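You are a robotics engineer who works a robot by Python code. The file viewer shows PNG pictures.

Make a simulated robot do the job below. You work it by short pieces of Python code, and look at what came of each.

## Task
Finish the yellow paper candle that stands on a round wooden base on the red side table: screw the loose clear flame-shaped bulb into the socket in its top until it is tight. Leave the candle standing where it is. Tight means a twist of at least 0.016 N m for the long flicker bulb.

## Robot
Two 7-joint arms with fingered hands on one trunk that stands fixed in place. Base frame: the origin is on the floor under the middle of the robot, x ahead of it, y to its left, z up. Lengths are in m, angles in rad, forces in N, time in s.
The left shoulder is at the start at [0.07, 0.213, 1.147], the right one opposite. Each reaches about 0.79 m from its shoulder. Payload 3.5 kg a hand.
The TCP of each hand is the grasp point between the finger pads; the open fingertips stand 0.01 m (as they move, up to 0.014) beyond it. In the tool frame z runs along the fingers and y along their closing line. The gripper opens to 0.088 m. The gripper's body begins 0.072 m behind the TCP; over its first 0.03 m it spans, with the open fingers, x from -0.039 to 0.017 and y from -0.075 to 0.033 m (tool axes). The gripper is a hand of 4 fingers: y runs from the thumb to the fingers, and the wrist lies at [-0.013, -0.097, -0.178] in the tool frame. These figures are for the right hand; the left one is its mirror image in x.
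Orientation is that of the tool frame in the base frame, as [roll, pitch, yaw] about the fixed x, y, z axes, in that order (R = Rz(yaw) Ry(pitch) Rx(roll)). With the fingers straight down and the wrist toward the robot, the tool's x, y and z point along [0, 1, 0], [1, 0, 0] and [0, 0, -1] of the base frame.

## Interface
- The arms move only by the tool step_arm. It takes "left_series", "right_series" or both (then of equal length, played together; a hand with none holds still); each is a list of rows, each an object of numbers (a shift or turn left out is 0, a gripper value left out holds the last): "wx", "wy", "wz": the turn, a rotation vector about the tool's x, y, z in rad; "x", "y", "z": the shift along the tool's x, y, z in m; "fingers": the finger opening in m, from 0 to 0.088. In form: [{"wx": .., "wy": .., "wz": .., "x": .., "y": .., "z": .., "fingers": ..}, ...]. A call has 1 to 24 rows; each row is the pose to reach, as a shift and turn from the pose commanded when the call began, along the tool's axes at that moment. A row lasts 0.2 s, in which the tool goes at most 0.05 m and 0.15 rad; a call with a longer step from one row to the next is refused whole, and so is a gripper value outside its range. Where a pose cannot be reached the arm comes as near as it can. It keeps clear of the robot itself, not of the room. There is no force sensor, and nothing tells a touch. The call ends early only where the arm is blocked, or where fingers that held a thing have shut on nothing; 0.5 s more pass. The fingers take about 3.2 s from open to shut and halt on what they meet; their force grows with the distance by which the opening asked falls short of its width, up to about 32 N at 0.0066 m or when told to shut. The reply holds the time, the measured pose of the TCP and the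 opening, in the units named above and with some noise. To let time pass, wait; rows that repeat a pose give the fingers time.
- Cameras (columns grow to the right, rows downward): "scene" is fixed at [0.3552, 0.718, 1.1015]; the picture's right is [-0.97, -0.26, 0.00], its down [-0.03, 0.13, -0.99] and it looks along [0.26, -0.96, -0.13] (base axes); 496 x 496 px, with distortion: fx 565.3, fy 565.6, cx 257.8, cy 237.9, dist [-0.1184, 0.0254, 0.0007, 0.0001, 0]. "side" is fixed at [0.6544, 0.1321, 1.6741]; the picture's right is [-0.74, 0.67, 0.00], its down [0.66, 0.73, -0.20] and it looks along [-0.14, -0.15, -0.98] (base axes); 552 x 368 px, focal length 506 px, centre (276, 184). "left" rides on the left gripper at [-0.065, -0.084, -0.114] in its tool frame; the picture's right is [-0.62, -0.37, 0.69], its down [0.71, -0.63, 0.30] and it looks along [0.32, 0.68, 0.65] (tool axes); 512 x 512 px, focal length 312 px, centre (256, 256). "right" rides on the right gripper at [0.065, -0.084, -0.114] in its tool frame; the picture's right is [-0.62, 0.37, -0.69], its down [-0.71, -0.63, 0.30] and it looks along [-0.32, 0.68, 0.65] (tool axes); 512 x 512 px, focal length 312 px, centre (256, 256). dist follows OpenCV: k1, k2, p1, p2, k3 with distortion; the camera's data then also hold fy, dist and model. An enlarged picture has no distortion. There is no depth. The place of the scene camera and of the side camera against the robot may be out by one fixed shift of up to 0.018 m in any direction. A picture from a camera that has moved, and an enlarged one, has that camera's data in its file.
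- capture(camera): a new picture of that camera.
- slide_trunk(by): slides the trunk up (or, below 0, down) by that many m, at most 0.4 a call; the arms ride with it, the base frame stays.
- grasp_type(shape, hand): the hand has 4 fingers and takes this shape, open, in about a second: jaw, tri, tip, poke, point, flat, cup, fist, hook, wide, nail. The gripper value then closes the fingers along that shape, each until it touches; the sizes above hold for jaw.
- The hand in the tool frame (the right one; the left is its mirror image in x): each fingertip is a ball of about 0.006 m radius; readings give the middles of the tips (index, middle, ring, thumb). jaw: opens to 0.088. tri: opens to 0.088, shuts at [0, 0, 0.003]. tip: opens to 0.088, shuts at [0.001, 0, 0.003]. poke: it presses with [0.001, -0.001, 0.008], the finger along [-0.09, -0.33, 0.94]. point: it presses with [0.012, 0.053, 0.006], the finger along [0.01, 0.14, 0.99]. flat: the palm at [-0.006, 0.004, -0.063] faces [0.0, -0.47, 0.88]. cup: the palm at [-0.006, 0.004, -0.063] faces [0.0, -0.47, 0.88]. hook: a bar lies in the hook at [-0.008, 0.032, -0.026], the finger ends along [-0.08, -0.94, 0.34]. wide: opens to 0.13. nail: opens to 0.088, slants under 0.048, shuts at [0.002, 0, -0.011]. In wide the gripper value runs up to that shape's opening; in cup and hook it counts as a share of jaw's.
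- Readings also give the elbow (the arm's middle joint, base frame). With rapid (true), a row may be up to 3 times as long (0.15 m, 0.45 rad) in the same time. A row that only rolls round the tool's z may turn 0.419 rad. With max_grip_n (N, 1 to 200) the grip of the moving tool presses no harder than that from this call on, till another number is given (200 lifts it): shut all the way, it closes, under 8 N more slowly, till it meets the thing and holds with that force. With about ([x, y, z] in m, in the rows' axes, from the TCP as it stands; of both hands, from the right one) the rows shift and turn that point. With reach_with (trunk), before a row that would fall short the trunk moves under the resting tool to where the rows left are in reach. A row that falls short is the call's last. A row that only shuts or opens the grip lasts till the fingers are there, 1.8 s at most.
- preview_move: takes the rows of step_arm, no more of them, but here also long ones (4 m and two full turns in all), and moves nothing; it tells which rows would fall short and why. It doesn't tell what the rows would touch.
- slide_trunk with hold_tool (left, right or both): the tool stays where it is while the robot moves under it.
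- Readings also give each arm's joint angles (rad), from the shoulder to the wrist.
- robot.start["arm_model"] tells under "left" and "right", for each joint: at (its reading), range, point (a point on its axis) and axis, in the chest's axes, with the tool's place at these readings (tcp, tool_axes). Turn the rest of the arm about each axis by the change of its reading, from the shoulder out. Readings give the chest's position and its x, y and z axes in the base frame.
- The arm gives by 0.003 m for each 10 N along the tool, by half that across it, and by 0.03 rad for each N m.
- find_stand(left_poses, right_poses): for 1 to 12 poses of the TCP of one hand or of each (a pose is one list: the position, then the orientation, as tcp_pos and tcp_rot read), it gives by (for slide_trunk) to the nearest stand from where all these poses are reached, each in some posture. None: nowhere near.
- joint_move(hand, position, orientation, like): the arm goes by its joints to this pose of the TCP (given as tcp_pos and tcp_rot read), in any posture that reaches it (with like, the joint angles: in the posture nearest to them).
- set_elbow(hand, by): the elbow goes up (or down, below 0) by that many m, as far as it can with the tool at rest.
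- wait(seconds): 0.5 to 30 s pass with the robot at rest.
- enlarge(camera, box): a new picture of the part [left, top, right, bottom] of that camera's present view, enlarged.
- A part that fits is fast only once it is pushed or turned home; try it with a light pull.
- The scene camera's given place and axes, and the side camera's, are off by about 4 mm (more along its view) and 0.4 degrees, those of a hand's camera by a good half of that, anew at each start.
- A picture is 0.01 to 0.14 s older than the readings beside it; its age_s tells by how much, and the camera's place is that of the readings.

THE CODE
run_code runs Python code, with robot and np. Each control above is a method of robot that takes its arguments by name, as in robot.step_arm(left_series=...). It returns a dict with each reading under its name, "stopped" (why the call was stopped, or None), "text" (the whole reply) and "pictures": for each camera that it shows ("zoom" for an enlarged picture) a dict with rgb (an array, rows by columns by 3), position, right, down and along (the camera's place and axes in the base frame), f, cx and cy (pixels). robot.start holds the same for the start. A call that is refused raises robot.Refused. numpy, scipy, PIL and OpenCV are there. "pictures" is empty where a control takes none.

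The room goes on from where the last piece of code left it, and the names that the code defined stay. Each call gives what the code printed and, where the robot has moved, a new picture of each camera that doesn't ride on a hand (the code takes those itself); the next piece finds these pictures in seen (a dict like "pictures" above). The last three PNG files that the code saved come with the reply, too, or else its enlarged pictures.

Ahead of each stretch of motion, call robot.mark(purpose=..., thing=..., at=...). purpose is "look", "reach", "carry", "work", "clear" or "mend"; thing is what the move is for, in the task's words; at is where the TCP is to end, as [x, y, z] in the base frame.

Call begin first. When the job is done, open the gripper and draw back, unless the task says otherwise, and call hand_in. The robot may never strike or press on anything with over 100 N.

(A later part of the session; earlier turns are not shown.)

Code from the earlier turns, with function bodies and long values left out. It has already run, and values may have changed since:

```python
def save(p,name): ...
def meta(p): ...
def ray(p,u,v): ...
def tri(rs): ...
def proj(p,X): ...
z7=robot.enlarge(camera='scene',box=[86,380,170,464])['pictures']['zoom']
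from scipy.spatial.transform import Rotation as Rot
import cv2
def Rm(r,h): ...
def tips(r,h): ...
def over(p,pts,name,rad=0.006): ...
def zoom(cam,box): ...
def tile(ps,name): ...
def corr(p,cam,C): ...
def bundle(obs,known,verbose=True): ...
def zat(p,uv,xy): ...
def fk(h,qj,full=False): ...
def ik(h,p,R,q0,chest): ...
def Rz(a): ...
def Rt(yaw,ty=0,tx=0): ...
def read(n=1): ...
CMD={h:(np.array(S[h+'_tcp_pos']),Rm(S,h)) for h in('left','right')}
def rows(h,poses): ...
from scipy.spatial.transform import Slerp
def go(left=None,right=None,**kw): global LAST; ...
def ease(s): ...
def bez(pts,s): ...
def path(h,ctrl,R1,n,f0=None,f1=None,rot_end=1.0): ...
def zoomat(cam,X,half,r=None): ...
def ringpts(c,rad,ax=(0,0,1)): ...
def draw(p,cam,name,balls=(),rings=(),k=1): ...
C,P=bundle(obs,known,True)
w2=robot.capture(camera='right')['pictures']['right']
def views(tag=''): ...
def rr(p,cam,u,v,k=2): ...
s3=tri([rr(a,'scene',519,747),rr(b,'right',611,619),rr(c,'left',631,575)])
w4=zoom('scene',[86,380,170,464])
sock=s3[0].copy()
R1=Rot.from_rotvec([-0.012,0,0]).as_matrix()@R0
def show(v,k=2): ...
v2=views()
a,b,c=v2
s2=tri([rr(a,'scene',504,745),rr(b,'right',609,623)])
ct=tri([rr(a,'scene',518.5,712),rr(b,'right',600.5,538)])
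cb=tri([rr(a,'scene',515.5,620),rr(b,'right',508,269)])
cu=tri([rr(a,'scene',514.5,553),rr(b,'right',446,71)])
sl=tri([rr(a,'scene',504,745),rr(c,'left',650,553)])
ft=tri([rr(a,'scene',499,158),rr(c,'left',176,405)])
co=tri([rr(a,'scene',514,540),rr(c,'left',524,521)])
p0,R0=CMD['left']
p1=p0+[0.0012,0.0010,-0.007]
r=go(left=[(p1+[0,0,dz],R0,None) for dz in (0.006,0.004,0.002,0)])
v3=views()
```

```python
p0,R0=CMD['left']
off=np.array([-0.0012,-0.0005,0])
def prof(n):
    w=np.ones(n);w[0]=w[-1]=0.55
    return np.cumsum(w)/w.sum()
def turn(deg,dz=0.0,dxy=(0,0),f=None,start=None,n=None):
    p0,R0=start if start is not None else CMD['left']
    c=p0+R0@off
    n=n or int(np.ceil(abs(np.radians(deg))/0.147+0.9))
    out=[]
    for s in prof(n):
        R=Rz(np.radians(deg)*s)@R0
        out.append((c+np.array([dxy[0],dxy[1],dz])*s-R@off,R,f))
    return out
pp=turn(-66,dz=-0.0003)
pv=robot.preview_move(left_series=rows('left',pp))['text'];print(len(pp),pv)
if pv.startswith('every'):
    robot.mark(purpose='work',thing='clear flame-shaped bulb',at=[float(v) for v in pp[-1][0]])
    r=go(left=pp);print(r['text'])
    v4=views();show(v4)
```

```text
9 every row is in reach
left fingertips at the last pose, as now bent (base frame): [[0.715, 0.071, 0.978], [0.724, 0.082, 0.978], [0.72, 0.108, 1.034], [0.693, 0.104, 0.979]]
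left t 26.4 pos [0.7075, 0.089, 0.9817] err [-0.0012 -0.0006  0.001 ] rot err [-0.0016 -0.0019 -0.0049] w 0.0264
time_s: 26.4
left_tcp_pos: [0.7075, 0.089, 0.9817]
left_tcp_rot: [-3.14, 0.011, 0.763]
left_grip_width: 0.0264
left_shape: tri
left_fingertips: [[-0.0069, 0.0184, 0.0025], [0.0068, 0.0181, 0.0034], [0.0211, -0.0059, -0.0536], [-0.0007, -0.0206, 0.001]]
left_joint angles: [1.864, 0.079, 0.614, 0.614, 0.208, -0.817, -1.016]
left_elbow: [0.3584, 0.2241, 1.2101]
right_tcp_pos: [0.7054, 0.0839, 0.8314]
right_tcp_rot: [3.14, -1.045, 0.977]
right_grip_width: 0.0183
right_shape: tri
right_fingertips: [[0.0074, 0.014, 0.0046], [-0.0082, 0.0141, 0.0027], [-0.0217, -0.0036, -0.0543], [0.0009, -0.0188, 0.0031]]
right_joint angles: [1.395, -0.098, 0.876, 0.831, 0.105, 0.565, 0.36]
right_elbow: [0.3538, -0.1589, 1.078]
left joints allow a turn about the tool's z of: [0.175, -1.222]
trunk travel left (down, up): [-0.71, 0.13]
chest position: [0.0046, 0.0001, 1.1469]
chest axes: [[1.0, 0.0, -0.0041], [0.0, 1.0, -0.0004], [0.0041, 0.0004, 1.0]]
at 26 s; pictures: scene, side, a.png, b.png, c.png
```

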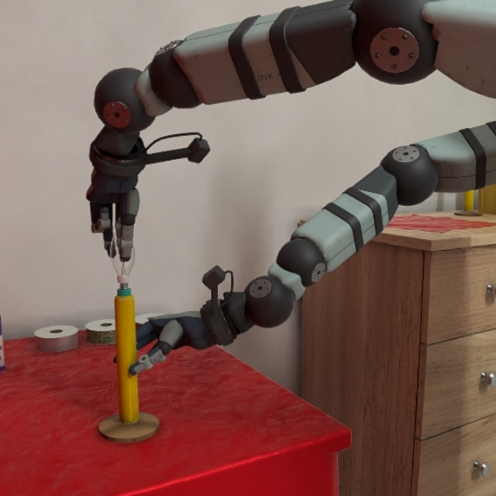

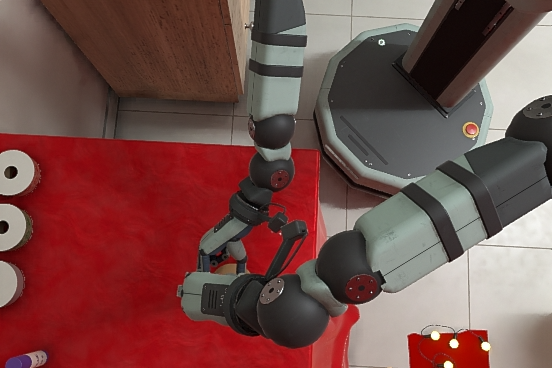

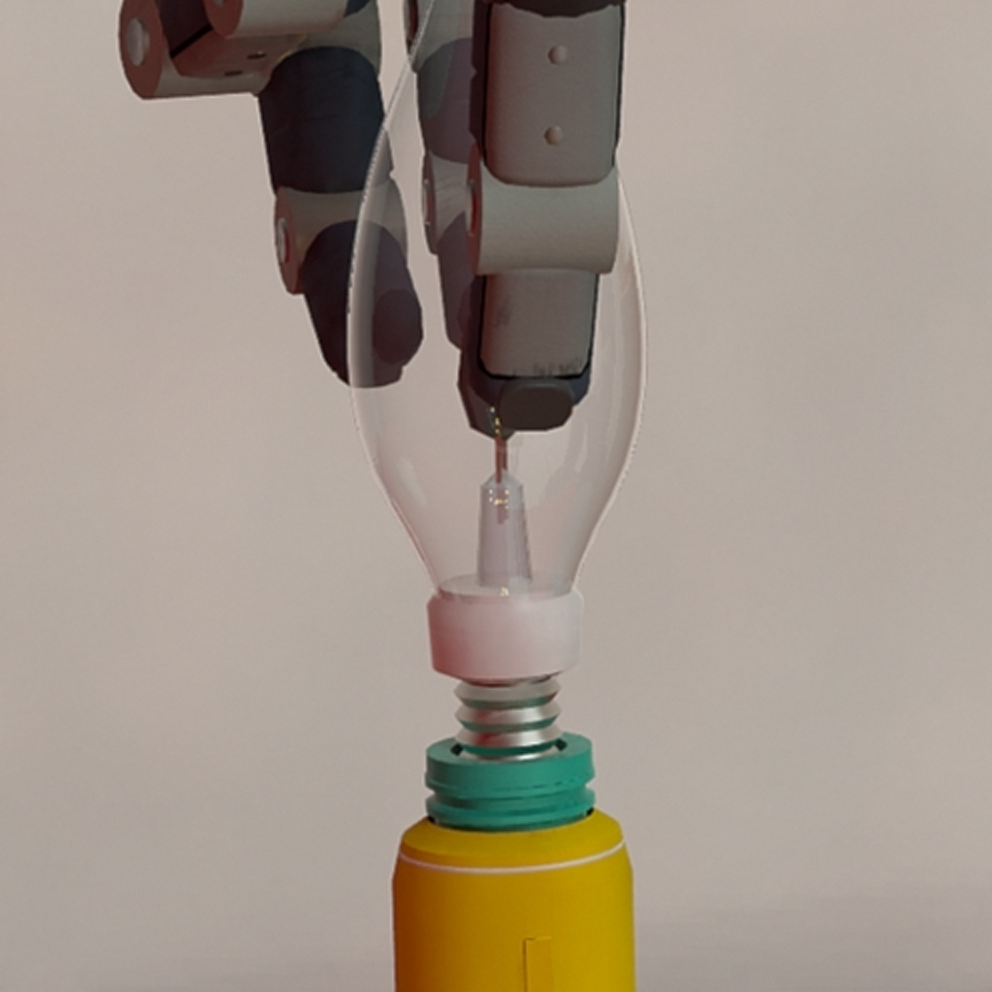

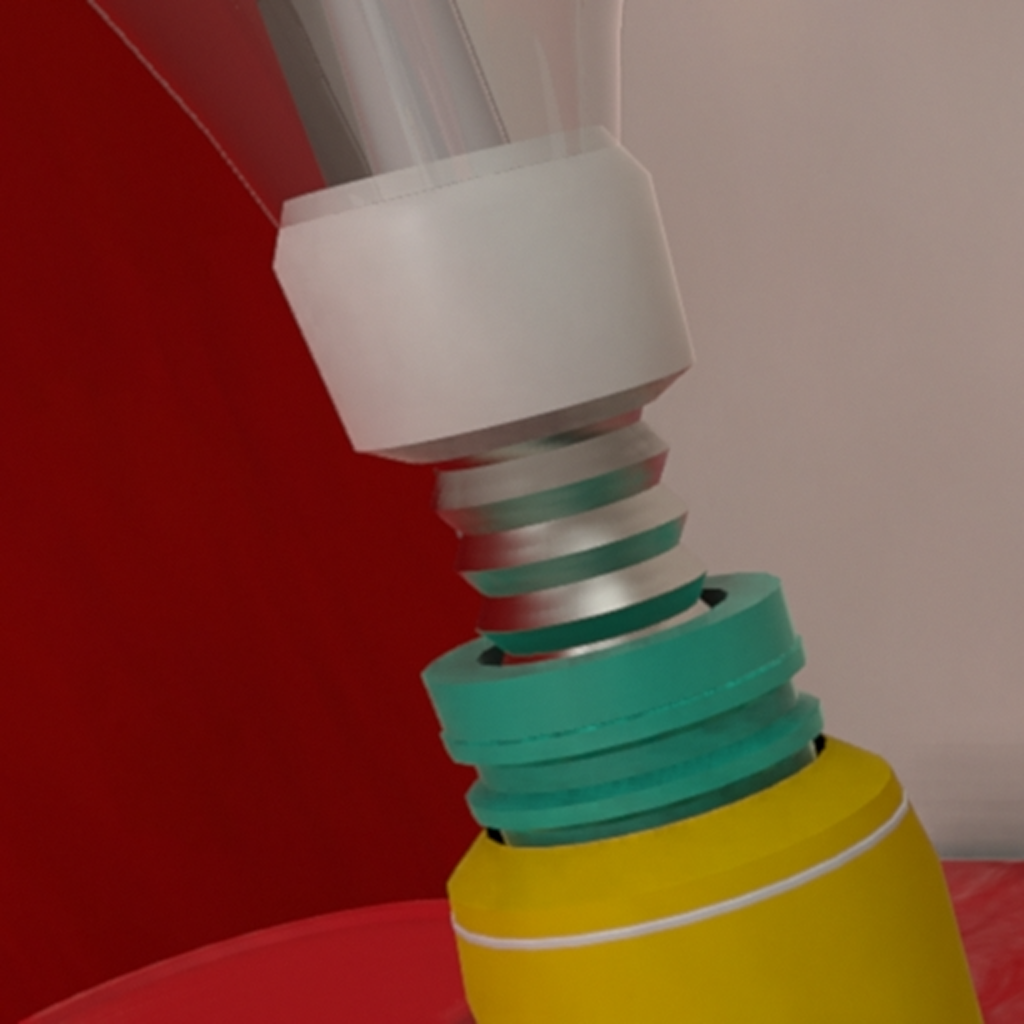

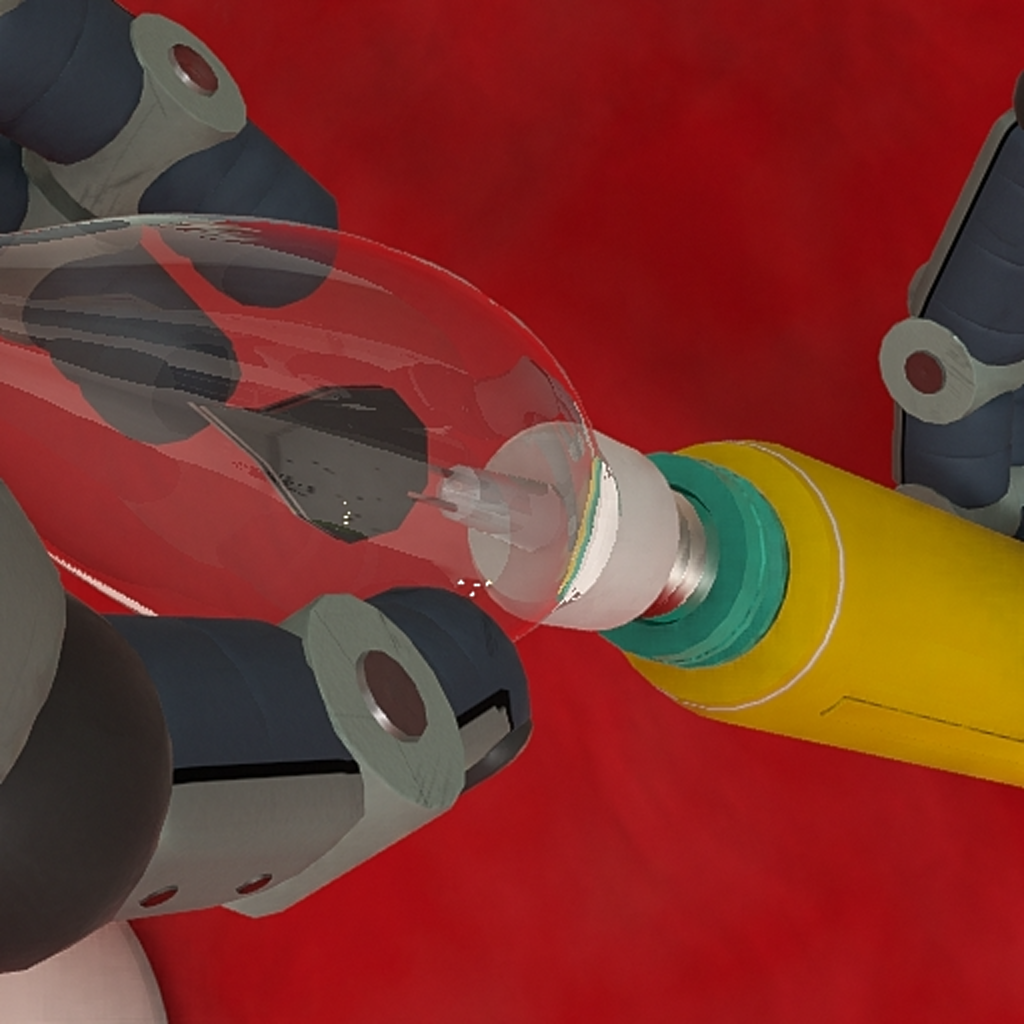

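```python
p0,R0=CMD['left']
ctr=np.array([0.7076,0.0886,0.9790])
YA,YB=24,-50
sl_=Slerp([0,1],Rot.from_matrix([R0,Rt(YA)]))
pp=[(p0,R0,0.042)]+[(p0+(ctr-p0)*s,sl_(s).as_matrix(),0.042) for s in prof(10)]
pv=robot.preview_move(left_series=rows('left',pp))['text'];print(len(pp),pv)
if pv.startswith('every'):
    robot.mark(purpose='work',thing='clear flame-shaped bulb',at=[float(v) for v in ctr])
    r=go(left=pp);print(r['text'])
    v5=views();show(v5)
```

```text
11 every row is in reach
left fingertips at the last pose, as now bent (base frame): [[0.725, 0.089, 0.977], [0.719, 0.101, 0.977], [0.693, 0.105, 1.033], [0.687, 0.079, 0.978]]
left t 30.3 pos [0.7064, 0.0883, 0.9794] err [-0.0012 -0.0003  0.0004] rot err [-0.002   0.002   0.0003] w 0.0418
time_s: 30.3
left_tcp_pos: [0.7064, 0.0883, 0.9794]
left_tcp_rot: [-3.139, 0.001, 1.99]
left_grip_width: 0.0418
left_shape: tri
left_fingertips: [[-0.0082, 0.0277, 0.003], [0.0069, 0.0263, 0.0023], [0.0203, -0.0055, -0.0472], [0.0004, -0.0277, 0.0023]]
left_joint angles: [1.812, -0.29, 0.524, 0.379, 1.004, -0.499, -0.222]
left_elbow: [0.3466, 0.1158, 1.1878]
right_tcp_pos: [0.7056, 0.0837, 0.8312]
right_tcp_rot: [3.14, -1.045, 0.977]
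right_grip_width: 0.0183
right_shape: tri
right_fingertips: [[0.0074, 0.014, 0.0046], [-0.0079, 0.0146, 0.0023], [-0.0217, -0.0036, -0.0543], [0.0006, -0.019, 0.0028]]
right_joint angles: [1.393, -0.098, 0.876, 0.831, 0.105, 0.567, 0.36]
right_elbow: [0.3538, -0.1589, 1.078]
left joints allow a turn about the tool's z of: [0.0, 0.0]
trunk travel left (down, up): [-0.71, 0.13]
chest position: [0.0049, -0.0002, 1.147]
chest axes: [[1.0, 0.0, -0.0044], [0.0, 1.0, -0.0002], [0.0044, 0.0002, 1.0]]
at 30 s; pictures: scene, side, a.png, b.png, c.png
```

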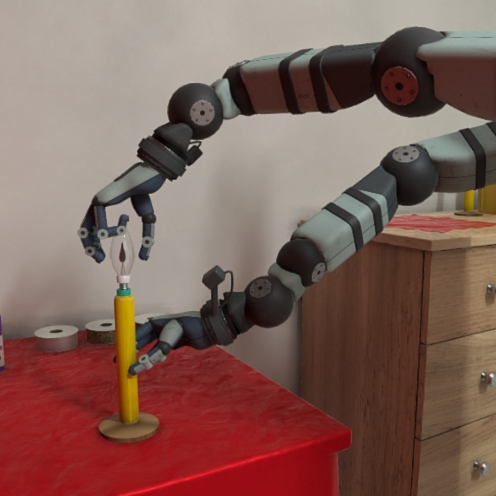

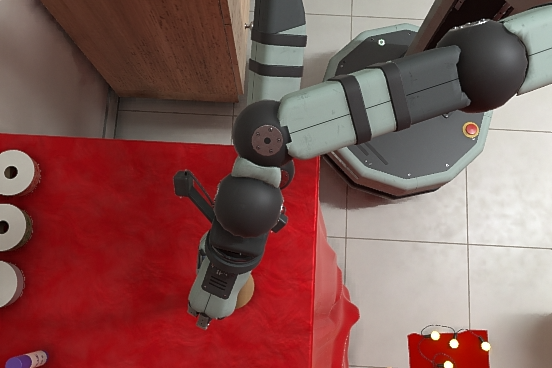

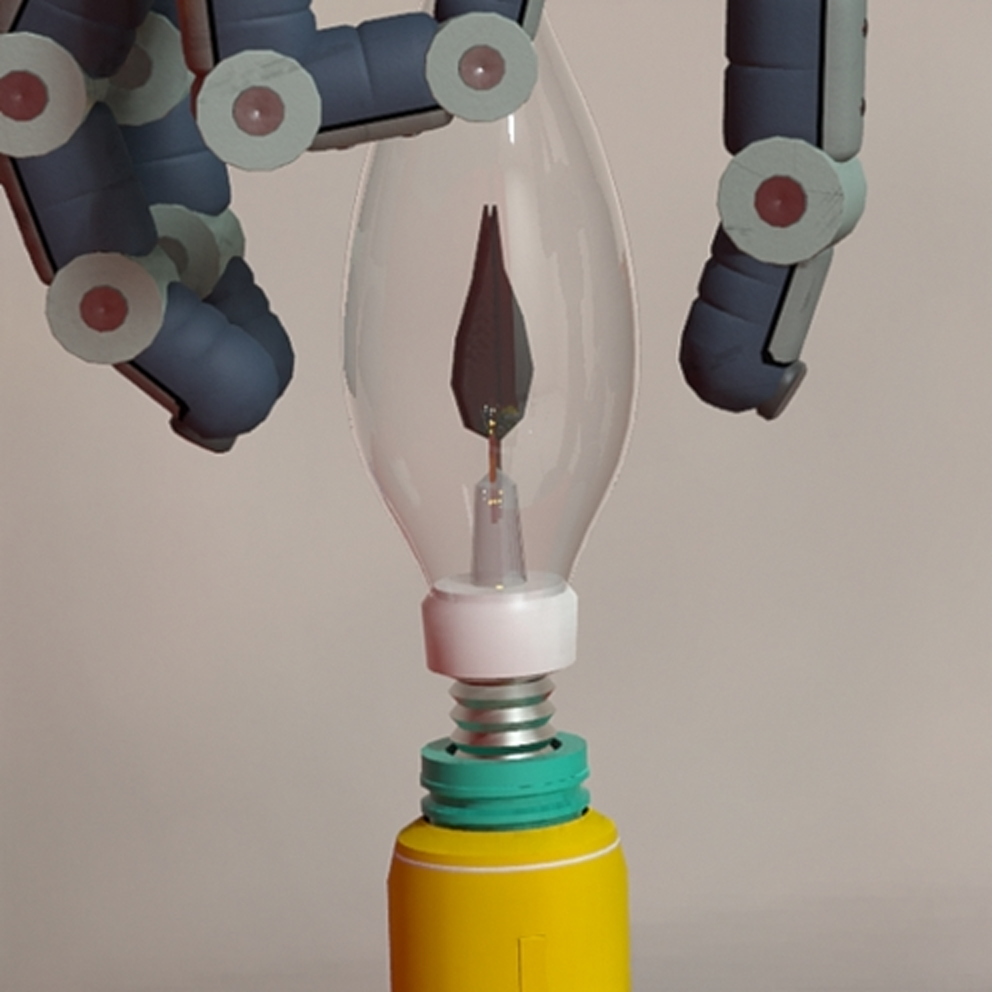

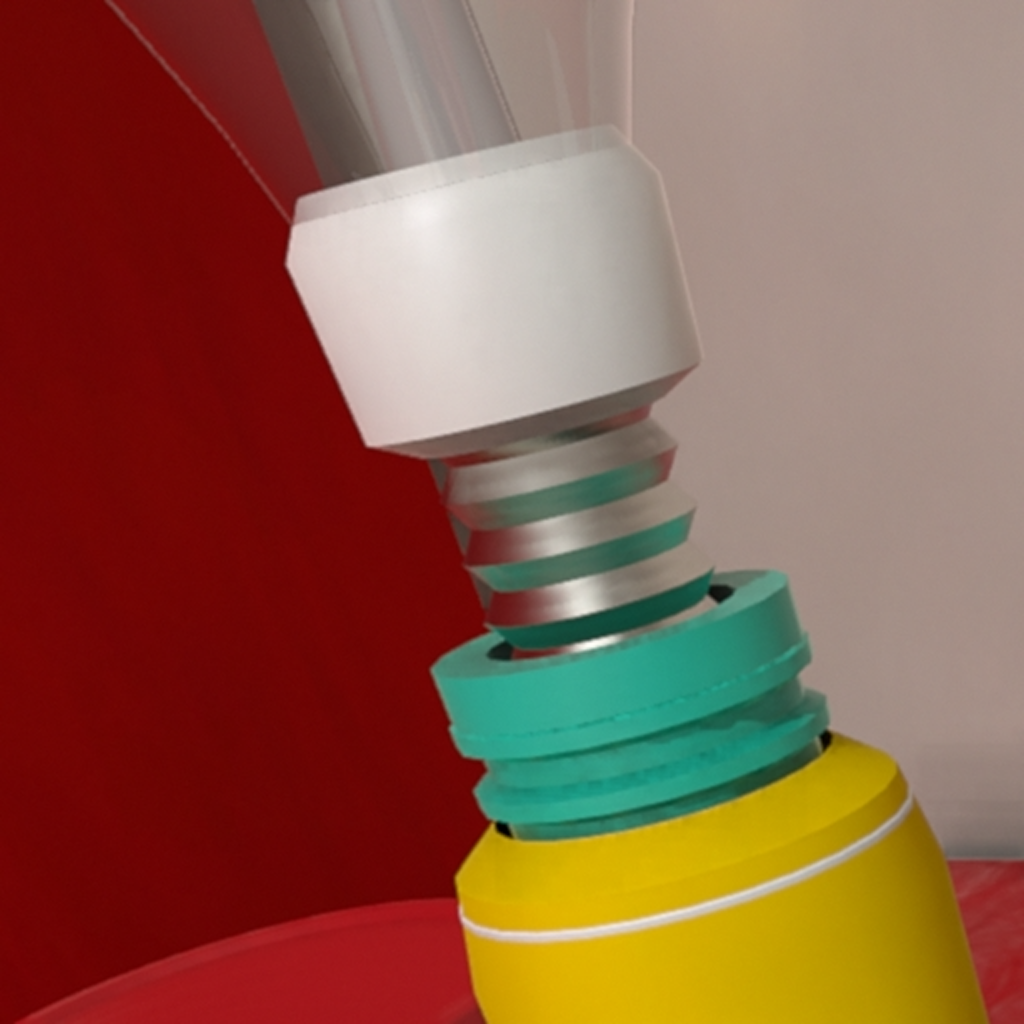

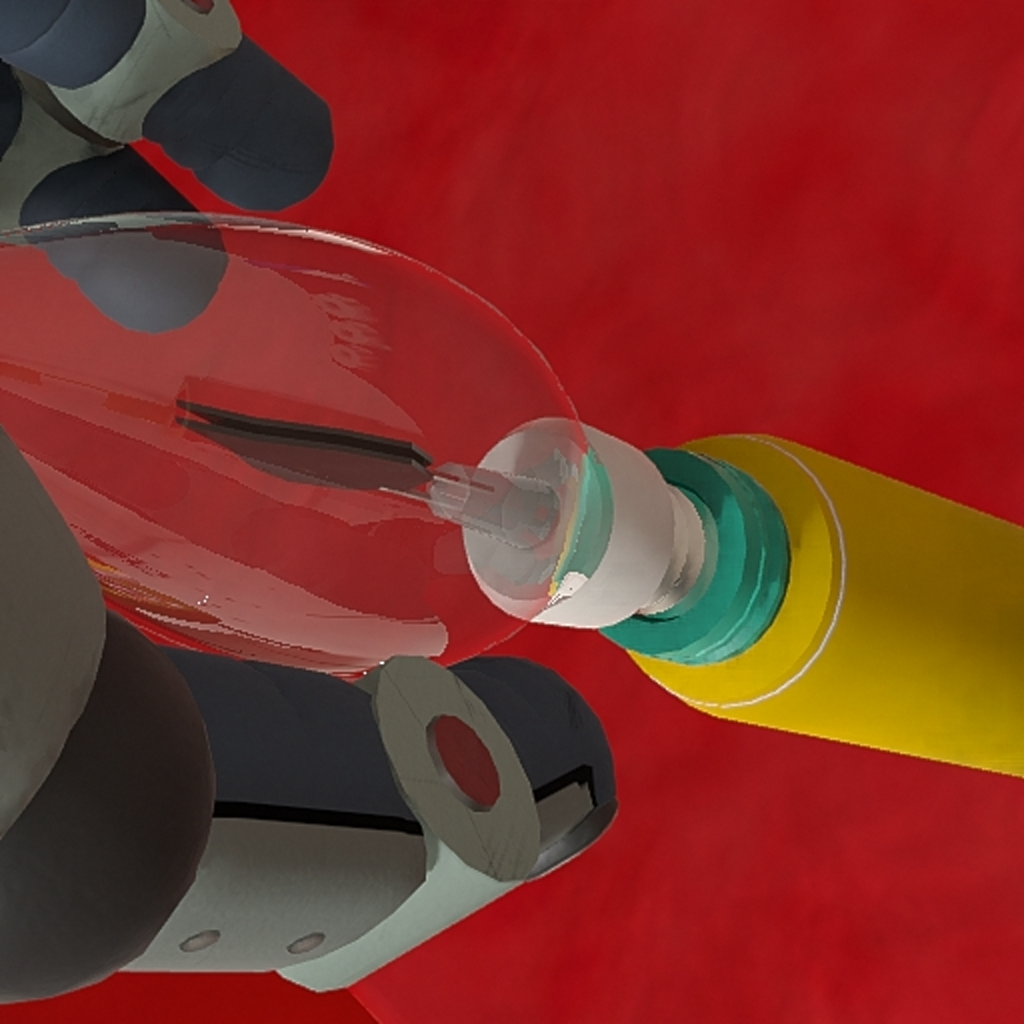

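```python
def mask(p):
    im=np.asarray(p['rgb']).astype(np.float32)
    return np.clip((im[...,1]/(im[...,0]+10)-0.15)/0.4,0,1)
ref=mask(v5[1])
def tm(m,box):
    x0,y0,x1,y1=box;T=ref[y0:y1,x0:x1]
    res=cv2.matchTemplate(m,T,cv2.TM_SQDIFF)
    sub=res[max(0,y0-25):y0+130,x0-25:x0+60];j,i=np.unravel_index(sub.argmin(),sub.shape);j+=max(0,y0-25);i+=x0-25
    yy,xx=np.mgrid[-1:2,-1:2];A=np.c_[xx.ravel()**2,yy.ravel()**2,(xx*yy).ravel(),xx.ravel(),yy.ravel(),np.ones(9)]
    k=np.linalg.lstsq(A,res[j-1:j+2,i-1:i+2].ravel(),rcond=None)[0]
    d=np.clip(np.linalg.solve([[2*k[0],k[2]],[k[2],2*k[1]]],-k[3:5]),-1,1)
    return np.array([i-x0,j-y0])+d
qref=corr(v5[1],'right',C)
def gap(p):
    m=mask(p);dc=tm(m,(130,108,165,165));ds=tm(m,(205,338,250,460))
    zc=zat(qref,np.array([286,263])/2+dc,sock[:2]+[-0.0007,0.008])[0];zs=zat(qref,np.array([431,669])/2+ds,sock[:2]+[-0.0008,0.009])[0]
    return round((zc-zs-0.0082)*1000,2),dc,ds
for v in (v3,v4,v5): print(gap(v[1]))
def stroke_rows(ya,yb,p,f=0.022,dz=-0.0005):
    p2=p+[0,0,dz]
    return [(p,Rt(ya),f)]+[(p2,Rt(ya+(yb-ya)*s),f) for s in prof(6)]
def back_rows(yb,ya,p,f=0.042):
    return [(p,Rt(yb),f)]+[(p,Rt(yb+(ya-yb)*s),f) for s in prof(5)]
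pp=stroke_rows(YA,YB,CMD['left'][0])
pv=robot.preview_move(left_series=rows('left',pp))['text'];print(len(pp),pv)
if pv.startswith('every'):
    robot.mark(purpose='work',thing='clear flame-shaped bulb',at=[float(v) for v in pp[-1][0]])
    r=go(left=pp,max_grip_n=4);print(r['text'])
    v6=views();tile(v6,'a.png');print(gap(v6[1]))
```

```text
(np.float64(8.54), array([-1.7951, -4.7512]), array([0.1227, 0.6325]))
(np.float64(8.3), array([-6.1601,  1.462 ]), array([-3.9576,  3.0068]))
(np.float64(8.14), array([0.0046, 0.0129]), array([-0.0056,  0.0155]))
7 every row is in reach
left fingertips at the last pose, as now bent (base frame): [[0.717, 0.062, 0.976], [0.729, 0.072, 0.976], [0.718, 0.106, 1.026], [0.688, 0.11, 0.977]]
left t 32.8 pos [0.7062, 0.0891, 0.978] err [-0.0014  0.0005 -0.0005] rot err [-0.0013 -0.0024 -0.0041] w 0.0265
time_s: 32.8
left_tcp_pos: [0.7062, 0.0891, 0.978]
left_tcp_rot: [3.139, -0.001, 0.694]
left_grip_width: 0.0265
left_shape: tri
left_fingertips: [[-0.0072, 0.018, 0.0026], [0.007, 0.0181, 0.0029], [0.0209, -0.0055, -0.0519], [0.0003, -0.022, 0.0023]]
left_joint angles: [1.831, 0.075, 0.648, 0.564, 0.225, -0.859, -1.114]
left_elbow: [0.3634, 0.2174, 1.2037]
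right_tcp_pos: [0.7067, 0.0856, 0.8311]
right_tcp_rot: [3.14, -1.045, 0.977]
right_grip_width: 0.0193
right_shape: tri
right_fingertips: [[0.0074, 0.0144, 0.0025], [-0.0071, 0.014, 0.0032], [-0.0217, -0.0036, -0.0543], [0.0006, -0.019, 0.0028]]
right_joint angles: [1.393, -0.098, 0.876, 0.829, 0.103, 0.567, 0.36]
right_elbow: [0.3546, -0.1632, 1.0773]
left joints allow a turn about the tool's z of: [0.0, -1.222]
trunk travel left (down, up): [-0.71, 0.13]
chest position: [0.0059, 0.0001, 1.148]
chest axes: [[1.0, 0.0, -0.0048], [0.0, 1.0, -0.0003], [0.0048, 0.0003, 1.0]]
(np.float64(7.7), array([-10.0248,   6.1884]), array([-8.449 ,  0.0077]))
at 33 s; pictures: scene, side, a.png
```

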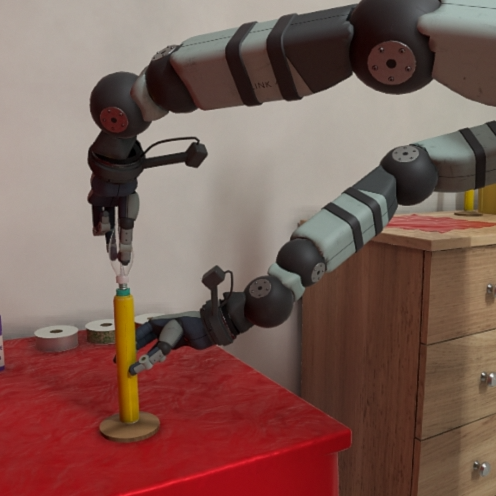

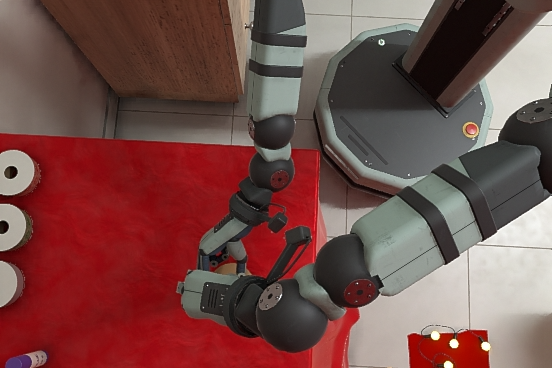

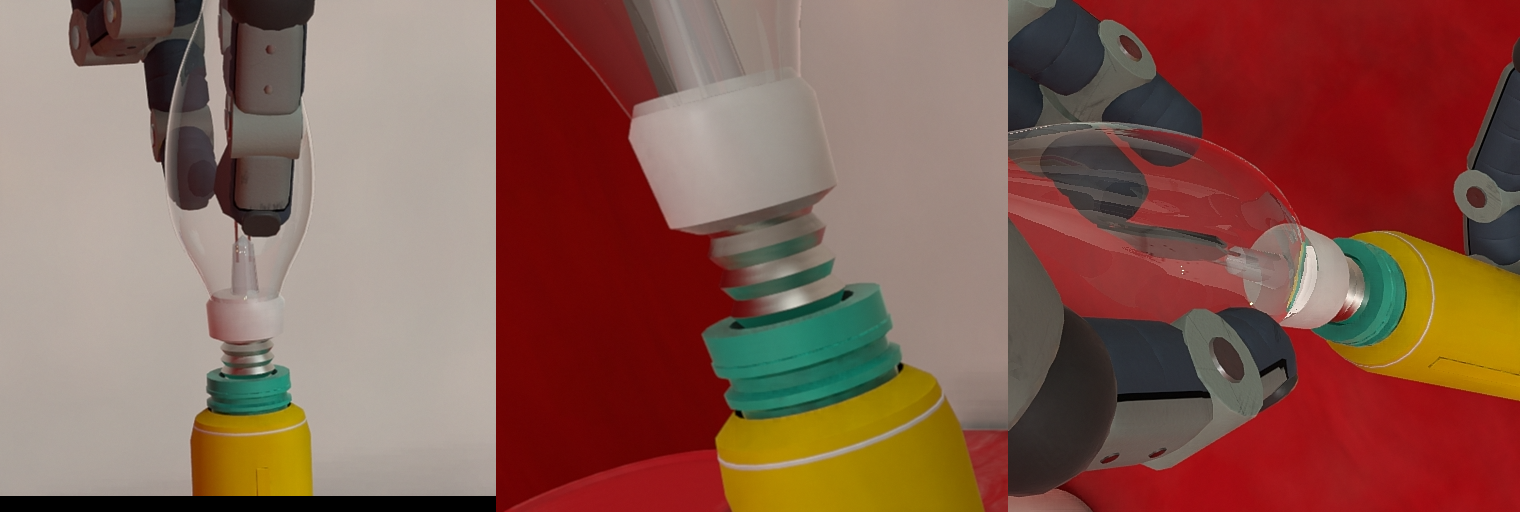

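```python
w5=zoom('scene',[86,380,170,464]);tile([z7,w4,w5],'a.png')
w6=robot.capture(camera='right')['pictures']['right'];w7=zoom('scene',[20,220,250,450]);w8=zoomat('left',[sock[0],sock[1],0.85],90)
tile([w2,w6,w7],'b.png');save(w8,'c.png')
```

```text
at 33 s; pictures: a.png, b.png, c.png
```

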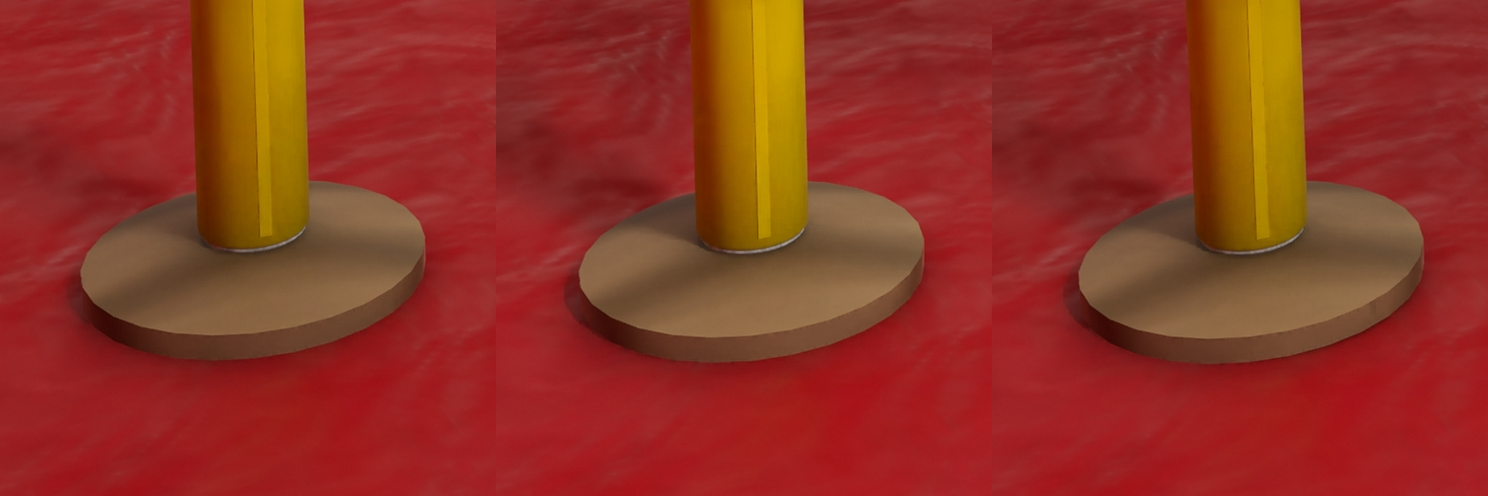

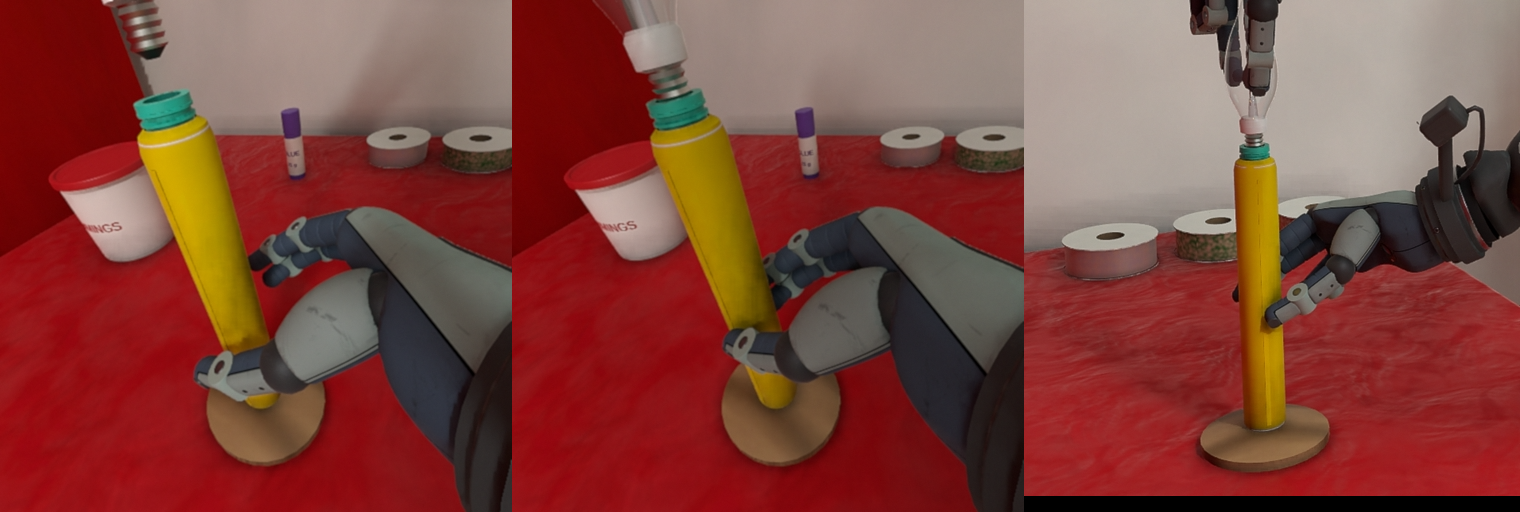

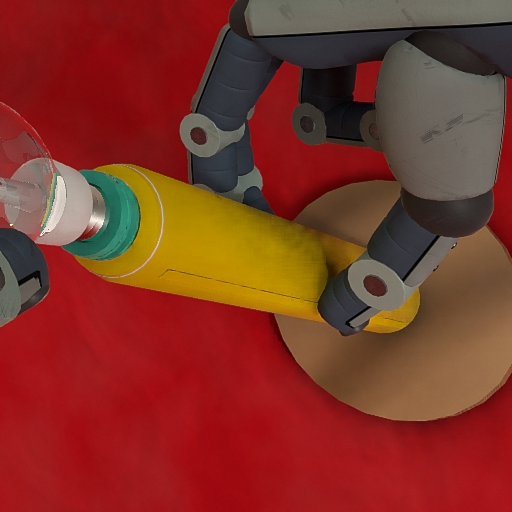

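```python
YA=21;YBn=-49
state=dict(yaw=YB,gap=7.7,n=2)
log=[v6]
def cycle(force=4):
    p0,R0=CMD['left'];y0=state['yaw']
    p=np.array([0.7076,0.0882,0.9790-(8.14-state['gap'])/1000])
    pp=[(p0,R0,0.042)]+[(p,Rt(y0+(YA-y0)*s),0.042) for s in prof(7)]+[(p,Rt(YA),0.022)]+[(p+[0,0,-0.0005],Rt(YA+(YBn-YA)*s),0.022) for s in prof(8)]
    pv=robot.preview_move(left_series=rows('left',pp))['text']
    if not pv.startswith('every'): print(pv);return False
    robot.mark(purpose='work',thing='clear flame-shaped bulb',at=[float(v) for v in pp[-1][0]])
    r=go(left=pp,max_grip_n=force)
    v=views();log.append(v);g,dc,ds=gap(v[1]);adv=state['gap']-g
    state.update(yaw=YBn,gap=g,n=state['n']+1)
    print(state['n'],'gap',g,'adv',round(adv,2),'socket shift px',ds,'right',r['right_tcp_pos'],r['right_grip_width'])
    return (not r['stopped']) and adv>0.28 and np.abs(ds).max()<22 and 0.024<r['left_grip_width']<0.03
for i in range(3):
    if not cycle(): break
for v,n in zip(log[-3:],'abc'): tile(v,n+'.png')
```

```text
left t 38.6 pos [0.7059, 0.0882, 0.978] err [-0.0017  0.     -0.0001] rot err [-0.0002 -0.0068 -0.0066] w 0.0238
3 gap 7.21 adv 0.49 socket shift px [-1.4755  0.7045] right [0.7064, 0.0857, 0.831] 0.0192
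at 39 s; pictures: scene, side, a.png, b.png
```

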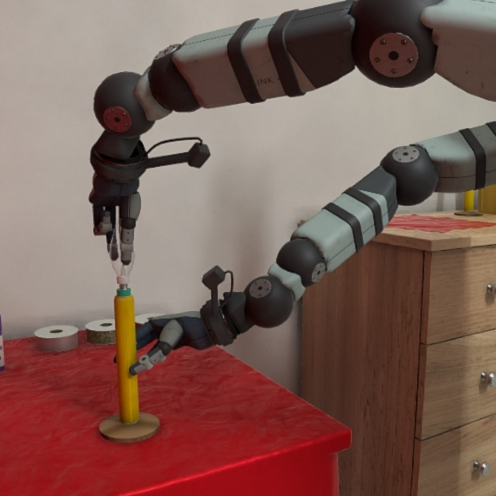

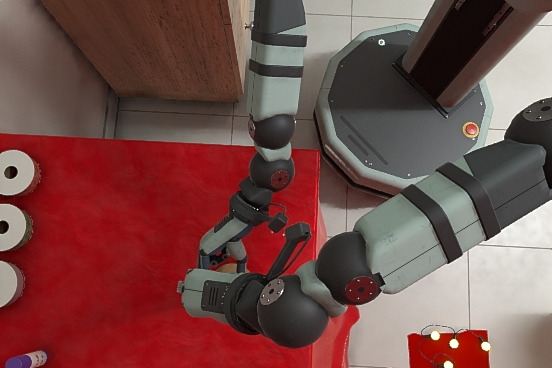

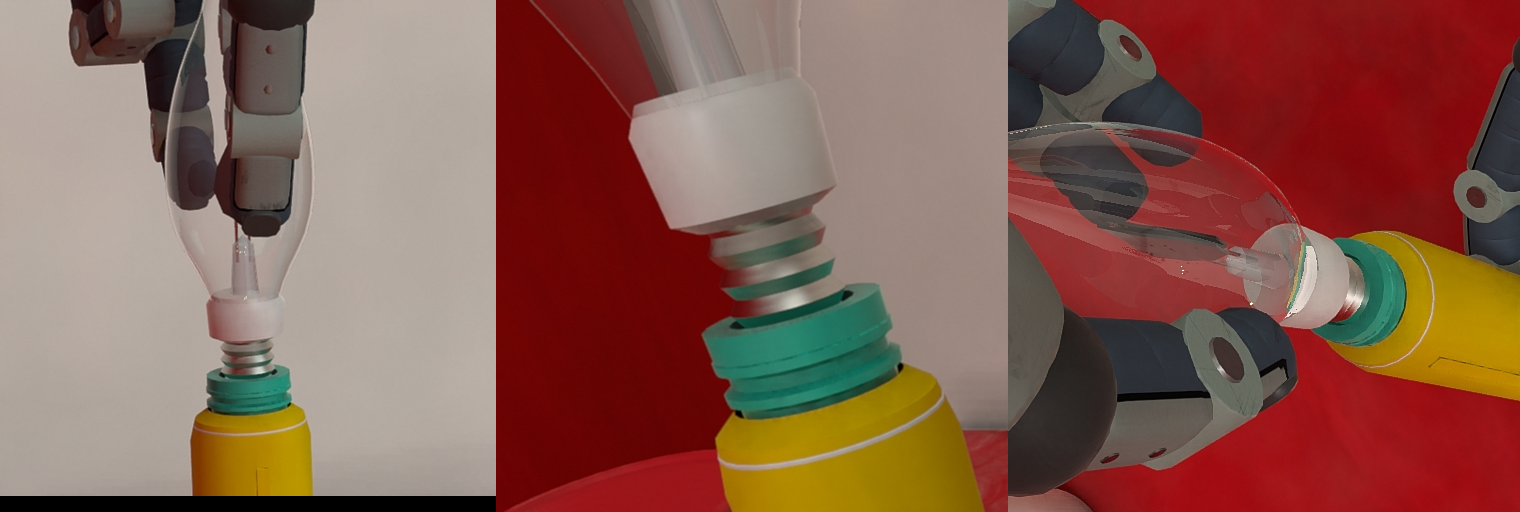

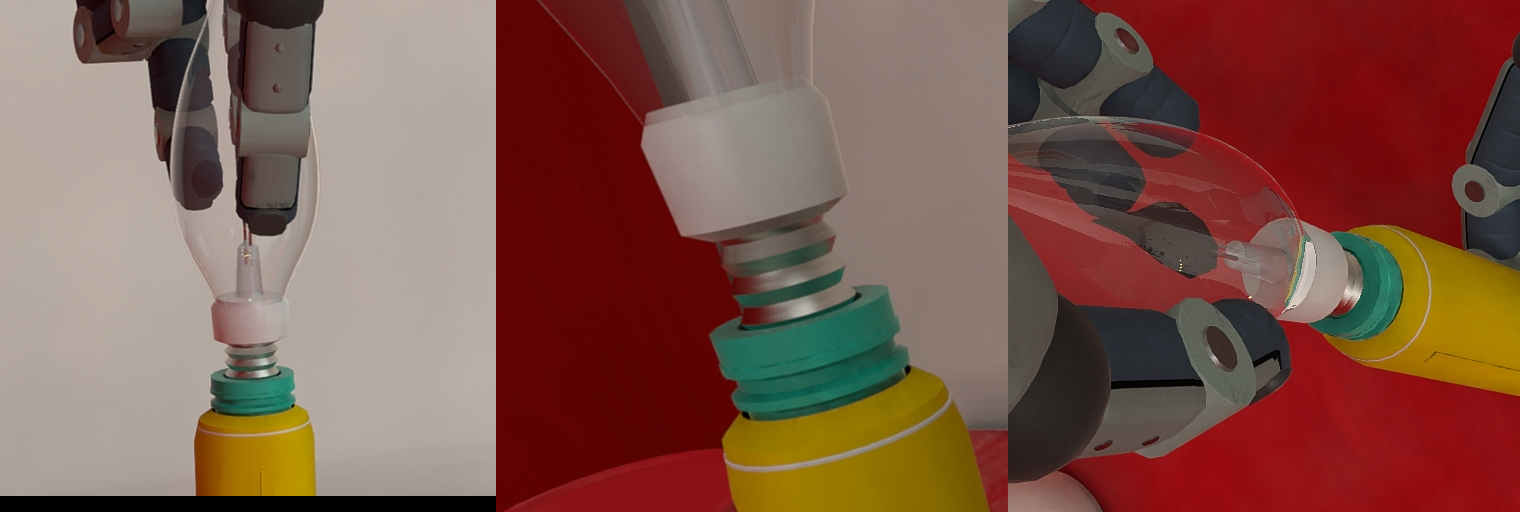

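```python
def cycle(force=4):
    p0,R0=CMD['left'];y0=state['yaw']
    p=np.array([0.7076,0.0882,0.9790-(8.14-state['gap'])/1000])
    pp=[(p0,R0,0.042)]+[(p,Rt(y0+(YA-y0)*s),0.042) for s in prof(7)]+[(p,Rt(YA),0.022)]+[(p+[0,0,-0.0005],Rt(YA+(YBn-YA)*s),0.022) for s in prof(8)]
    pv=robot.preview_move(left_series=rows('left',pp))['text']
    if not pv.startswith('every'): print(pv);return False
    robot.mark(purpose='work',thing='clear flame-shaped bulb',at=[float(v) for v in pp[-1][0]])
    r=go(left=pp,max_grip_n=force)
    v=views();log.append(v);g,dc,ds=gap(v[1]);adv=state['gap']-g
    state.update(yaw=YBn,gap=g,n=state['n']+1)
    print(state['n'],'gap',g,'adv',round(adv,2),'socket shift px',ds,'right',r['right_tcp_pos'],r['right_grip_width'])
    return (not r['stopped']) and adv>0.33 and np.abs(ds).max()<22 and 0.021<r['left_grip_width']<0.032
for i in range(3):
    if not cycle(): break
for v,n in zip(log[-3:],'abc'): tile(v,n+'.png')
```

```text
left t 44.8 pos [0.7056, 0.0889, 0.9801] err [-0.002   0.0007  0.0025] rot err [ 0.0038 -0.002  -0.0036] w 0.0247
4 gap 6.81 adv 0.4 socket shift px [-9.7024  1.4705] right [0.7064, 0.0858, 0.8311] 0.0189
left t 50.7 pos [0.7055, 0.0885, 0.98] err [-0.0021  0.0003  0.0028] rot err [ 0.0038 -0.002  -0.0046] w 0.0267
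5 gap 6.25 adv 0.56 socket shift px [-7.6766  1.6968] right [0.7064, 0.0856, 0.8311] 0.0188
left t 56.6 pos [0.7041, 0.0887, 0.9766] err [-0.0035  0.0005 -0.    ] rot err [ 0.0031 -0.0026 -0.0036] w 0.0254
6 gap 5.73 adv 0.52 socket shift px [-9.2212  1.5593] right [0.7065, 0.0856, 0.8312] 0.0181
at 57 s; pictures: scene, side, a.png, b.png, c.png
```

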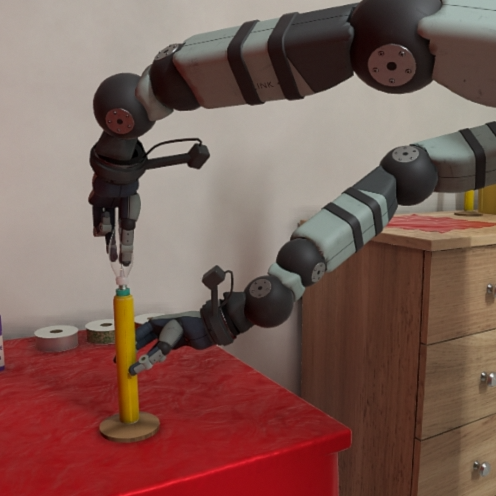

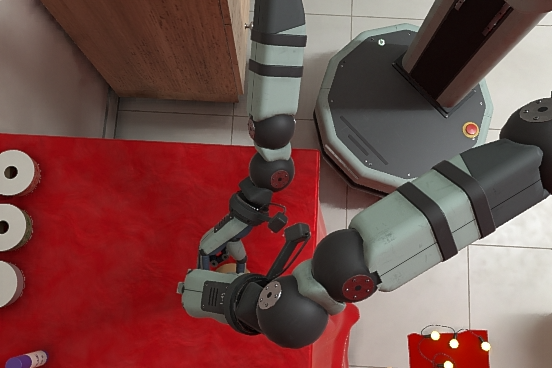

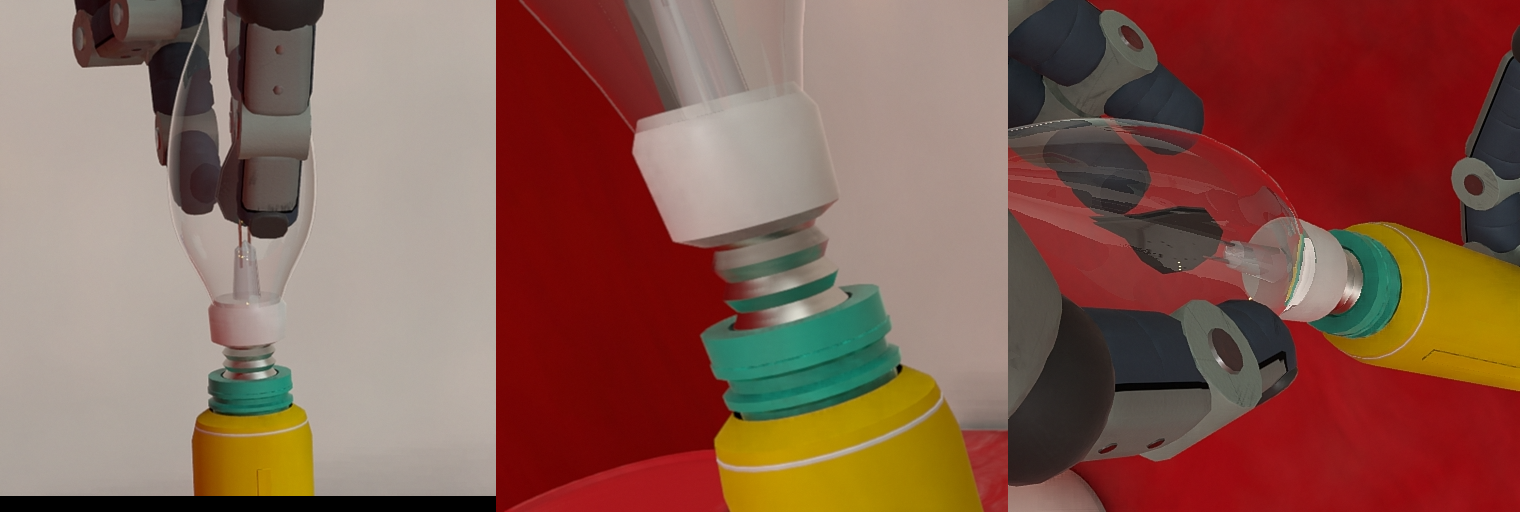

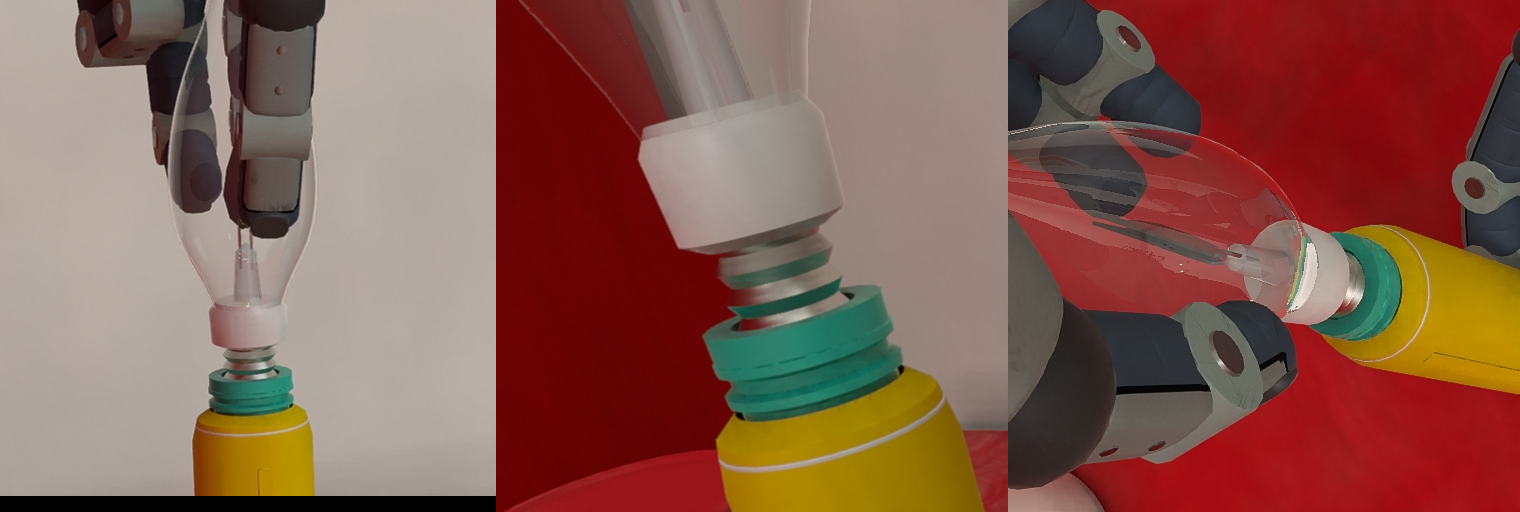

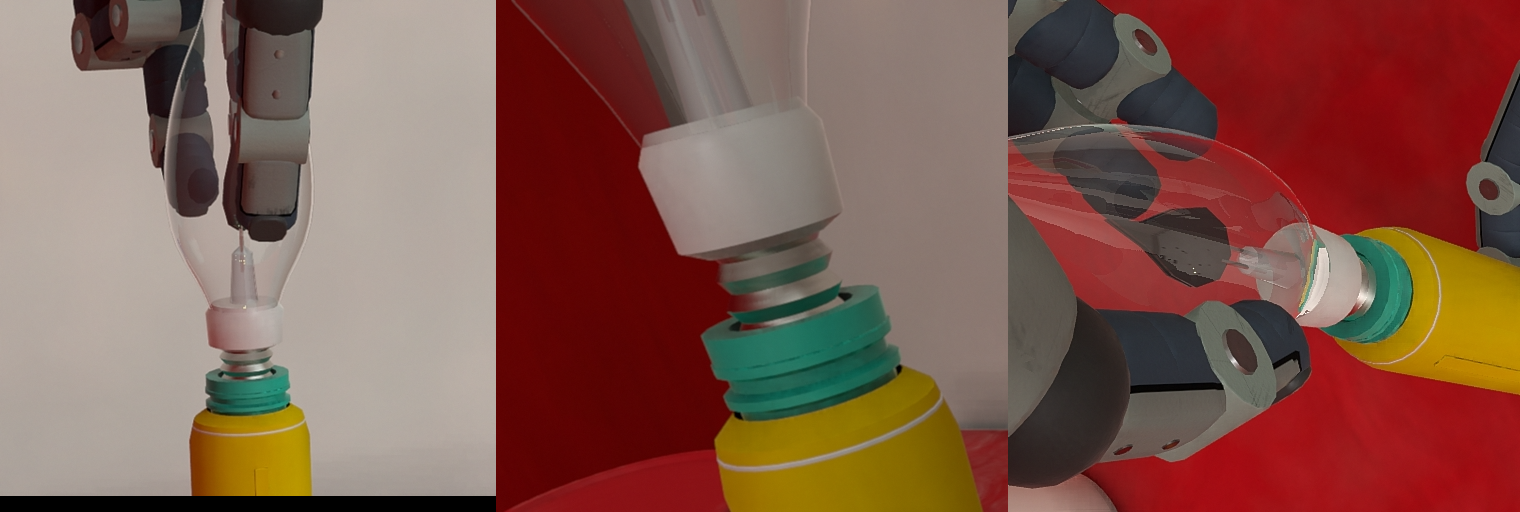

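```python
for i in range(4):
    if not cycle(3): break
for v,n in zip(log[-3:],'abc'): tile(v,n+'.png')
```

```text
left t 62.4 pos [0.7042, 0.0886, 0.9766] err [-0.0034  0.0004  0.0005] rot err [-0.0001  0.0026 -0.0046] w 0.0238
7 gap 5.3 adv 0.43 socket shift px [-6.9309  1.3018] right [0.7065, 0.0857, 0.8311] 0.018
left t 68.9 pos [0.7063, 0.0881, 0.9772] err [-0.0013 -0.0001  0.0015] rot err [ 0.0027  0.0024 -0.0006] w 0.0255
8 gap 4.65 adv 0.65 socket shift px [-2.3356 -4.4174] right [0.7066, 0.0856, 0.831] 0.0191
left t 74.7 pos [0.7051, 0.0875, 0.9768] err [-0.0025 -0.0007  0.0018] rot err [ 0.0022 -0.0034 -0.0066] w 0.0246
9 gap 4.21 adv 0.44 socket shift px [-2.238  -2.8431] right [0.7065, 0.0856, 0.831] 0.0191
left t 80.6 pos [0.707, 0.0882, 0.9744] err [-0.0006  0.     -0.0002] rot err [-0.0011  0.0004 -0.0086] w 0.0245
10 gap 3.75 adv 0.46 socket shift px [-2.7766 -3.3285] right [0.7067, 0.0856, 0.831] 0.0191
at 81 s; pictures: scene, side, a.png, b.png, c.png
```

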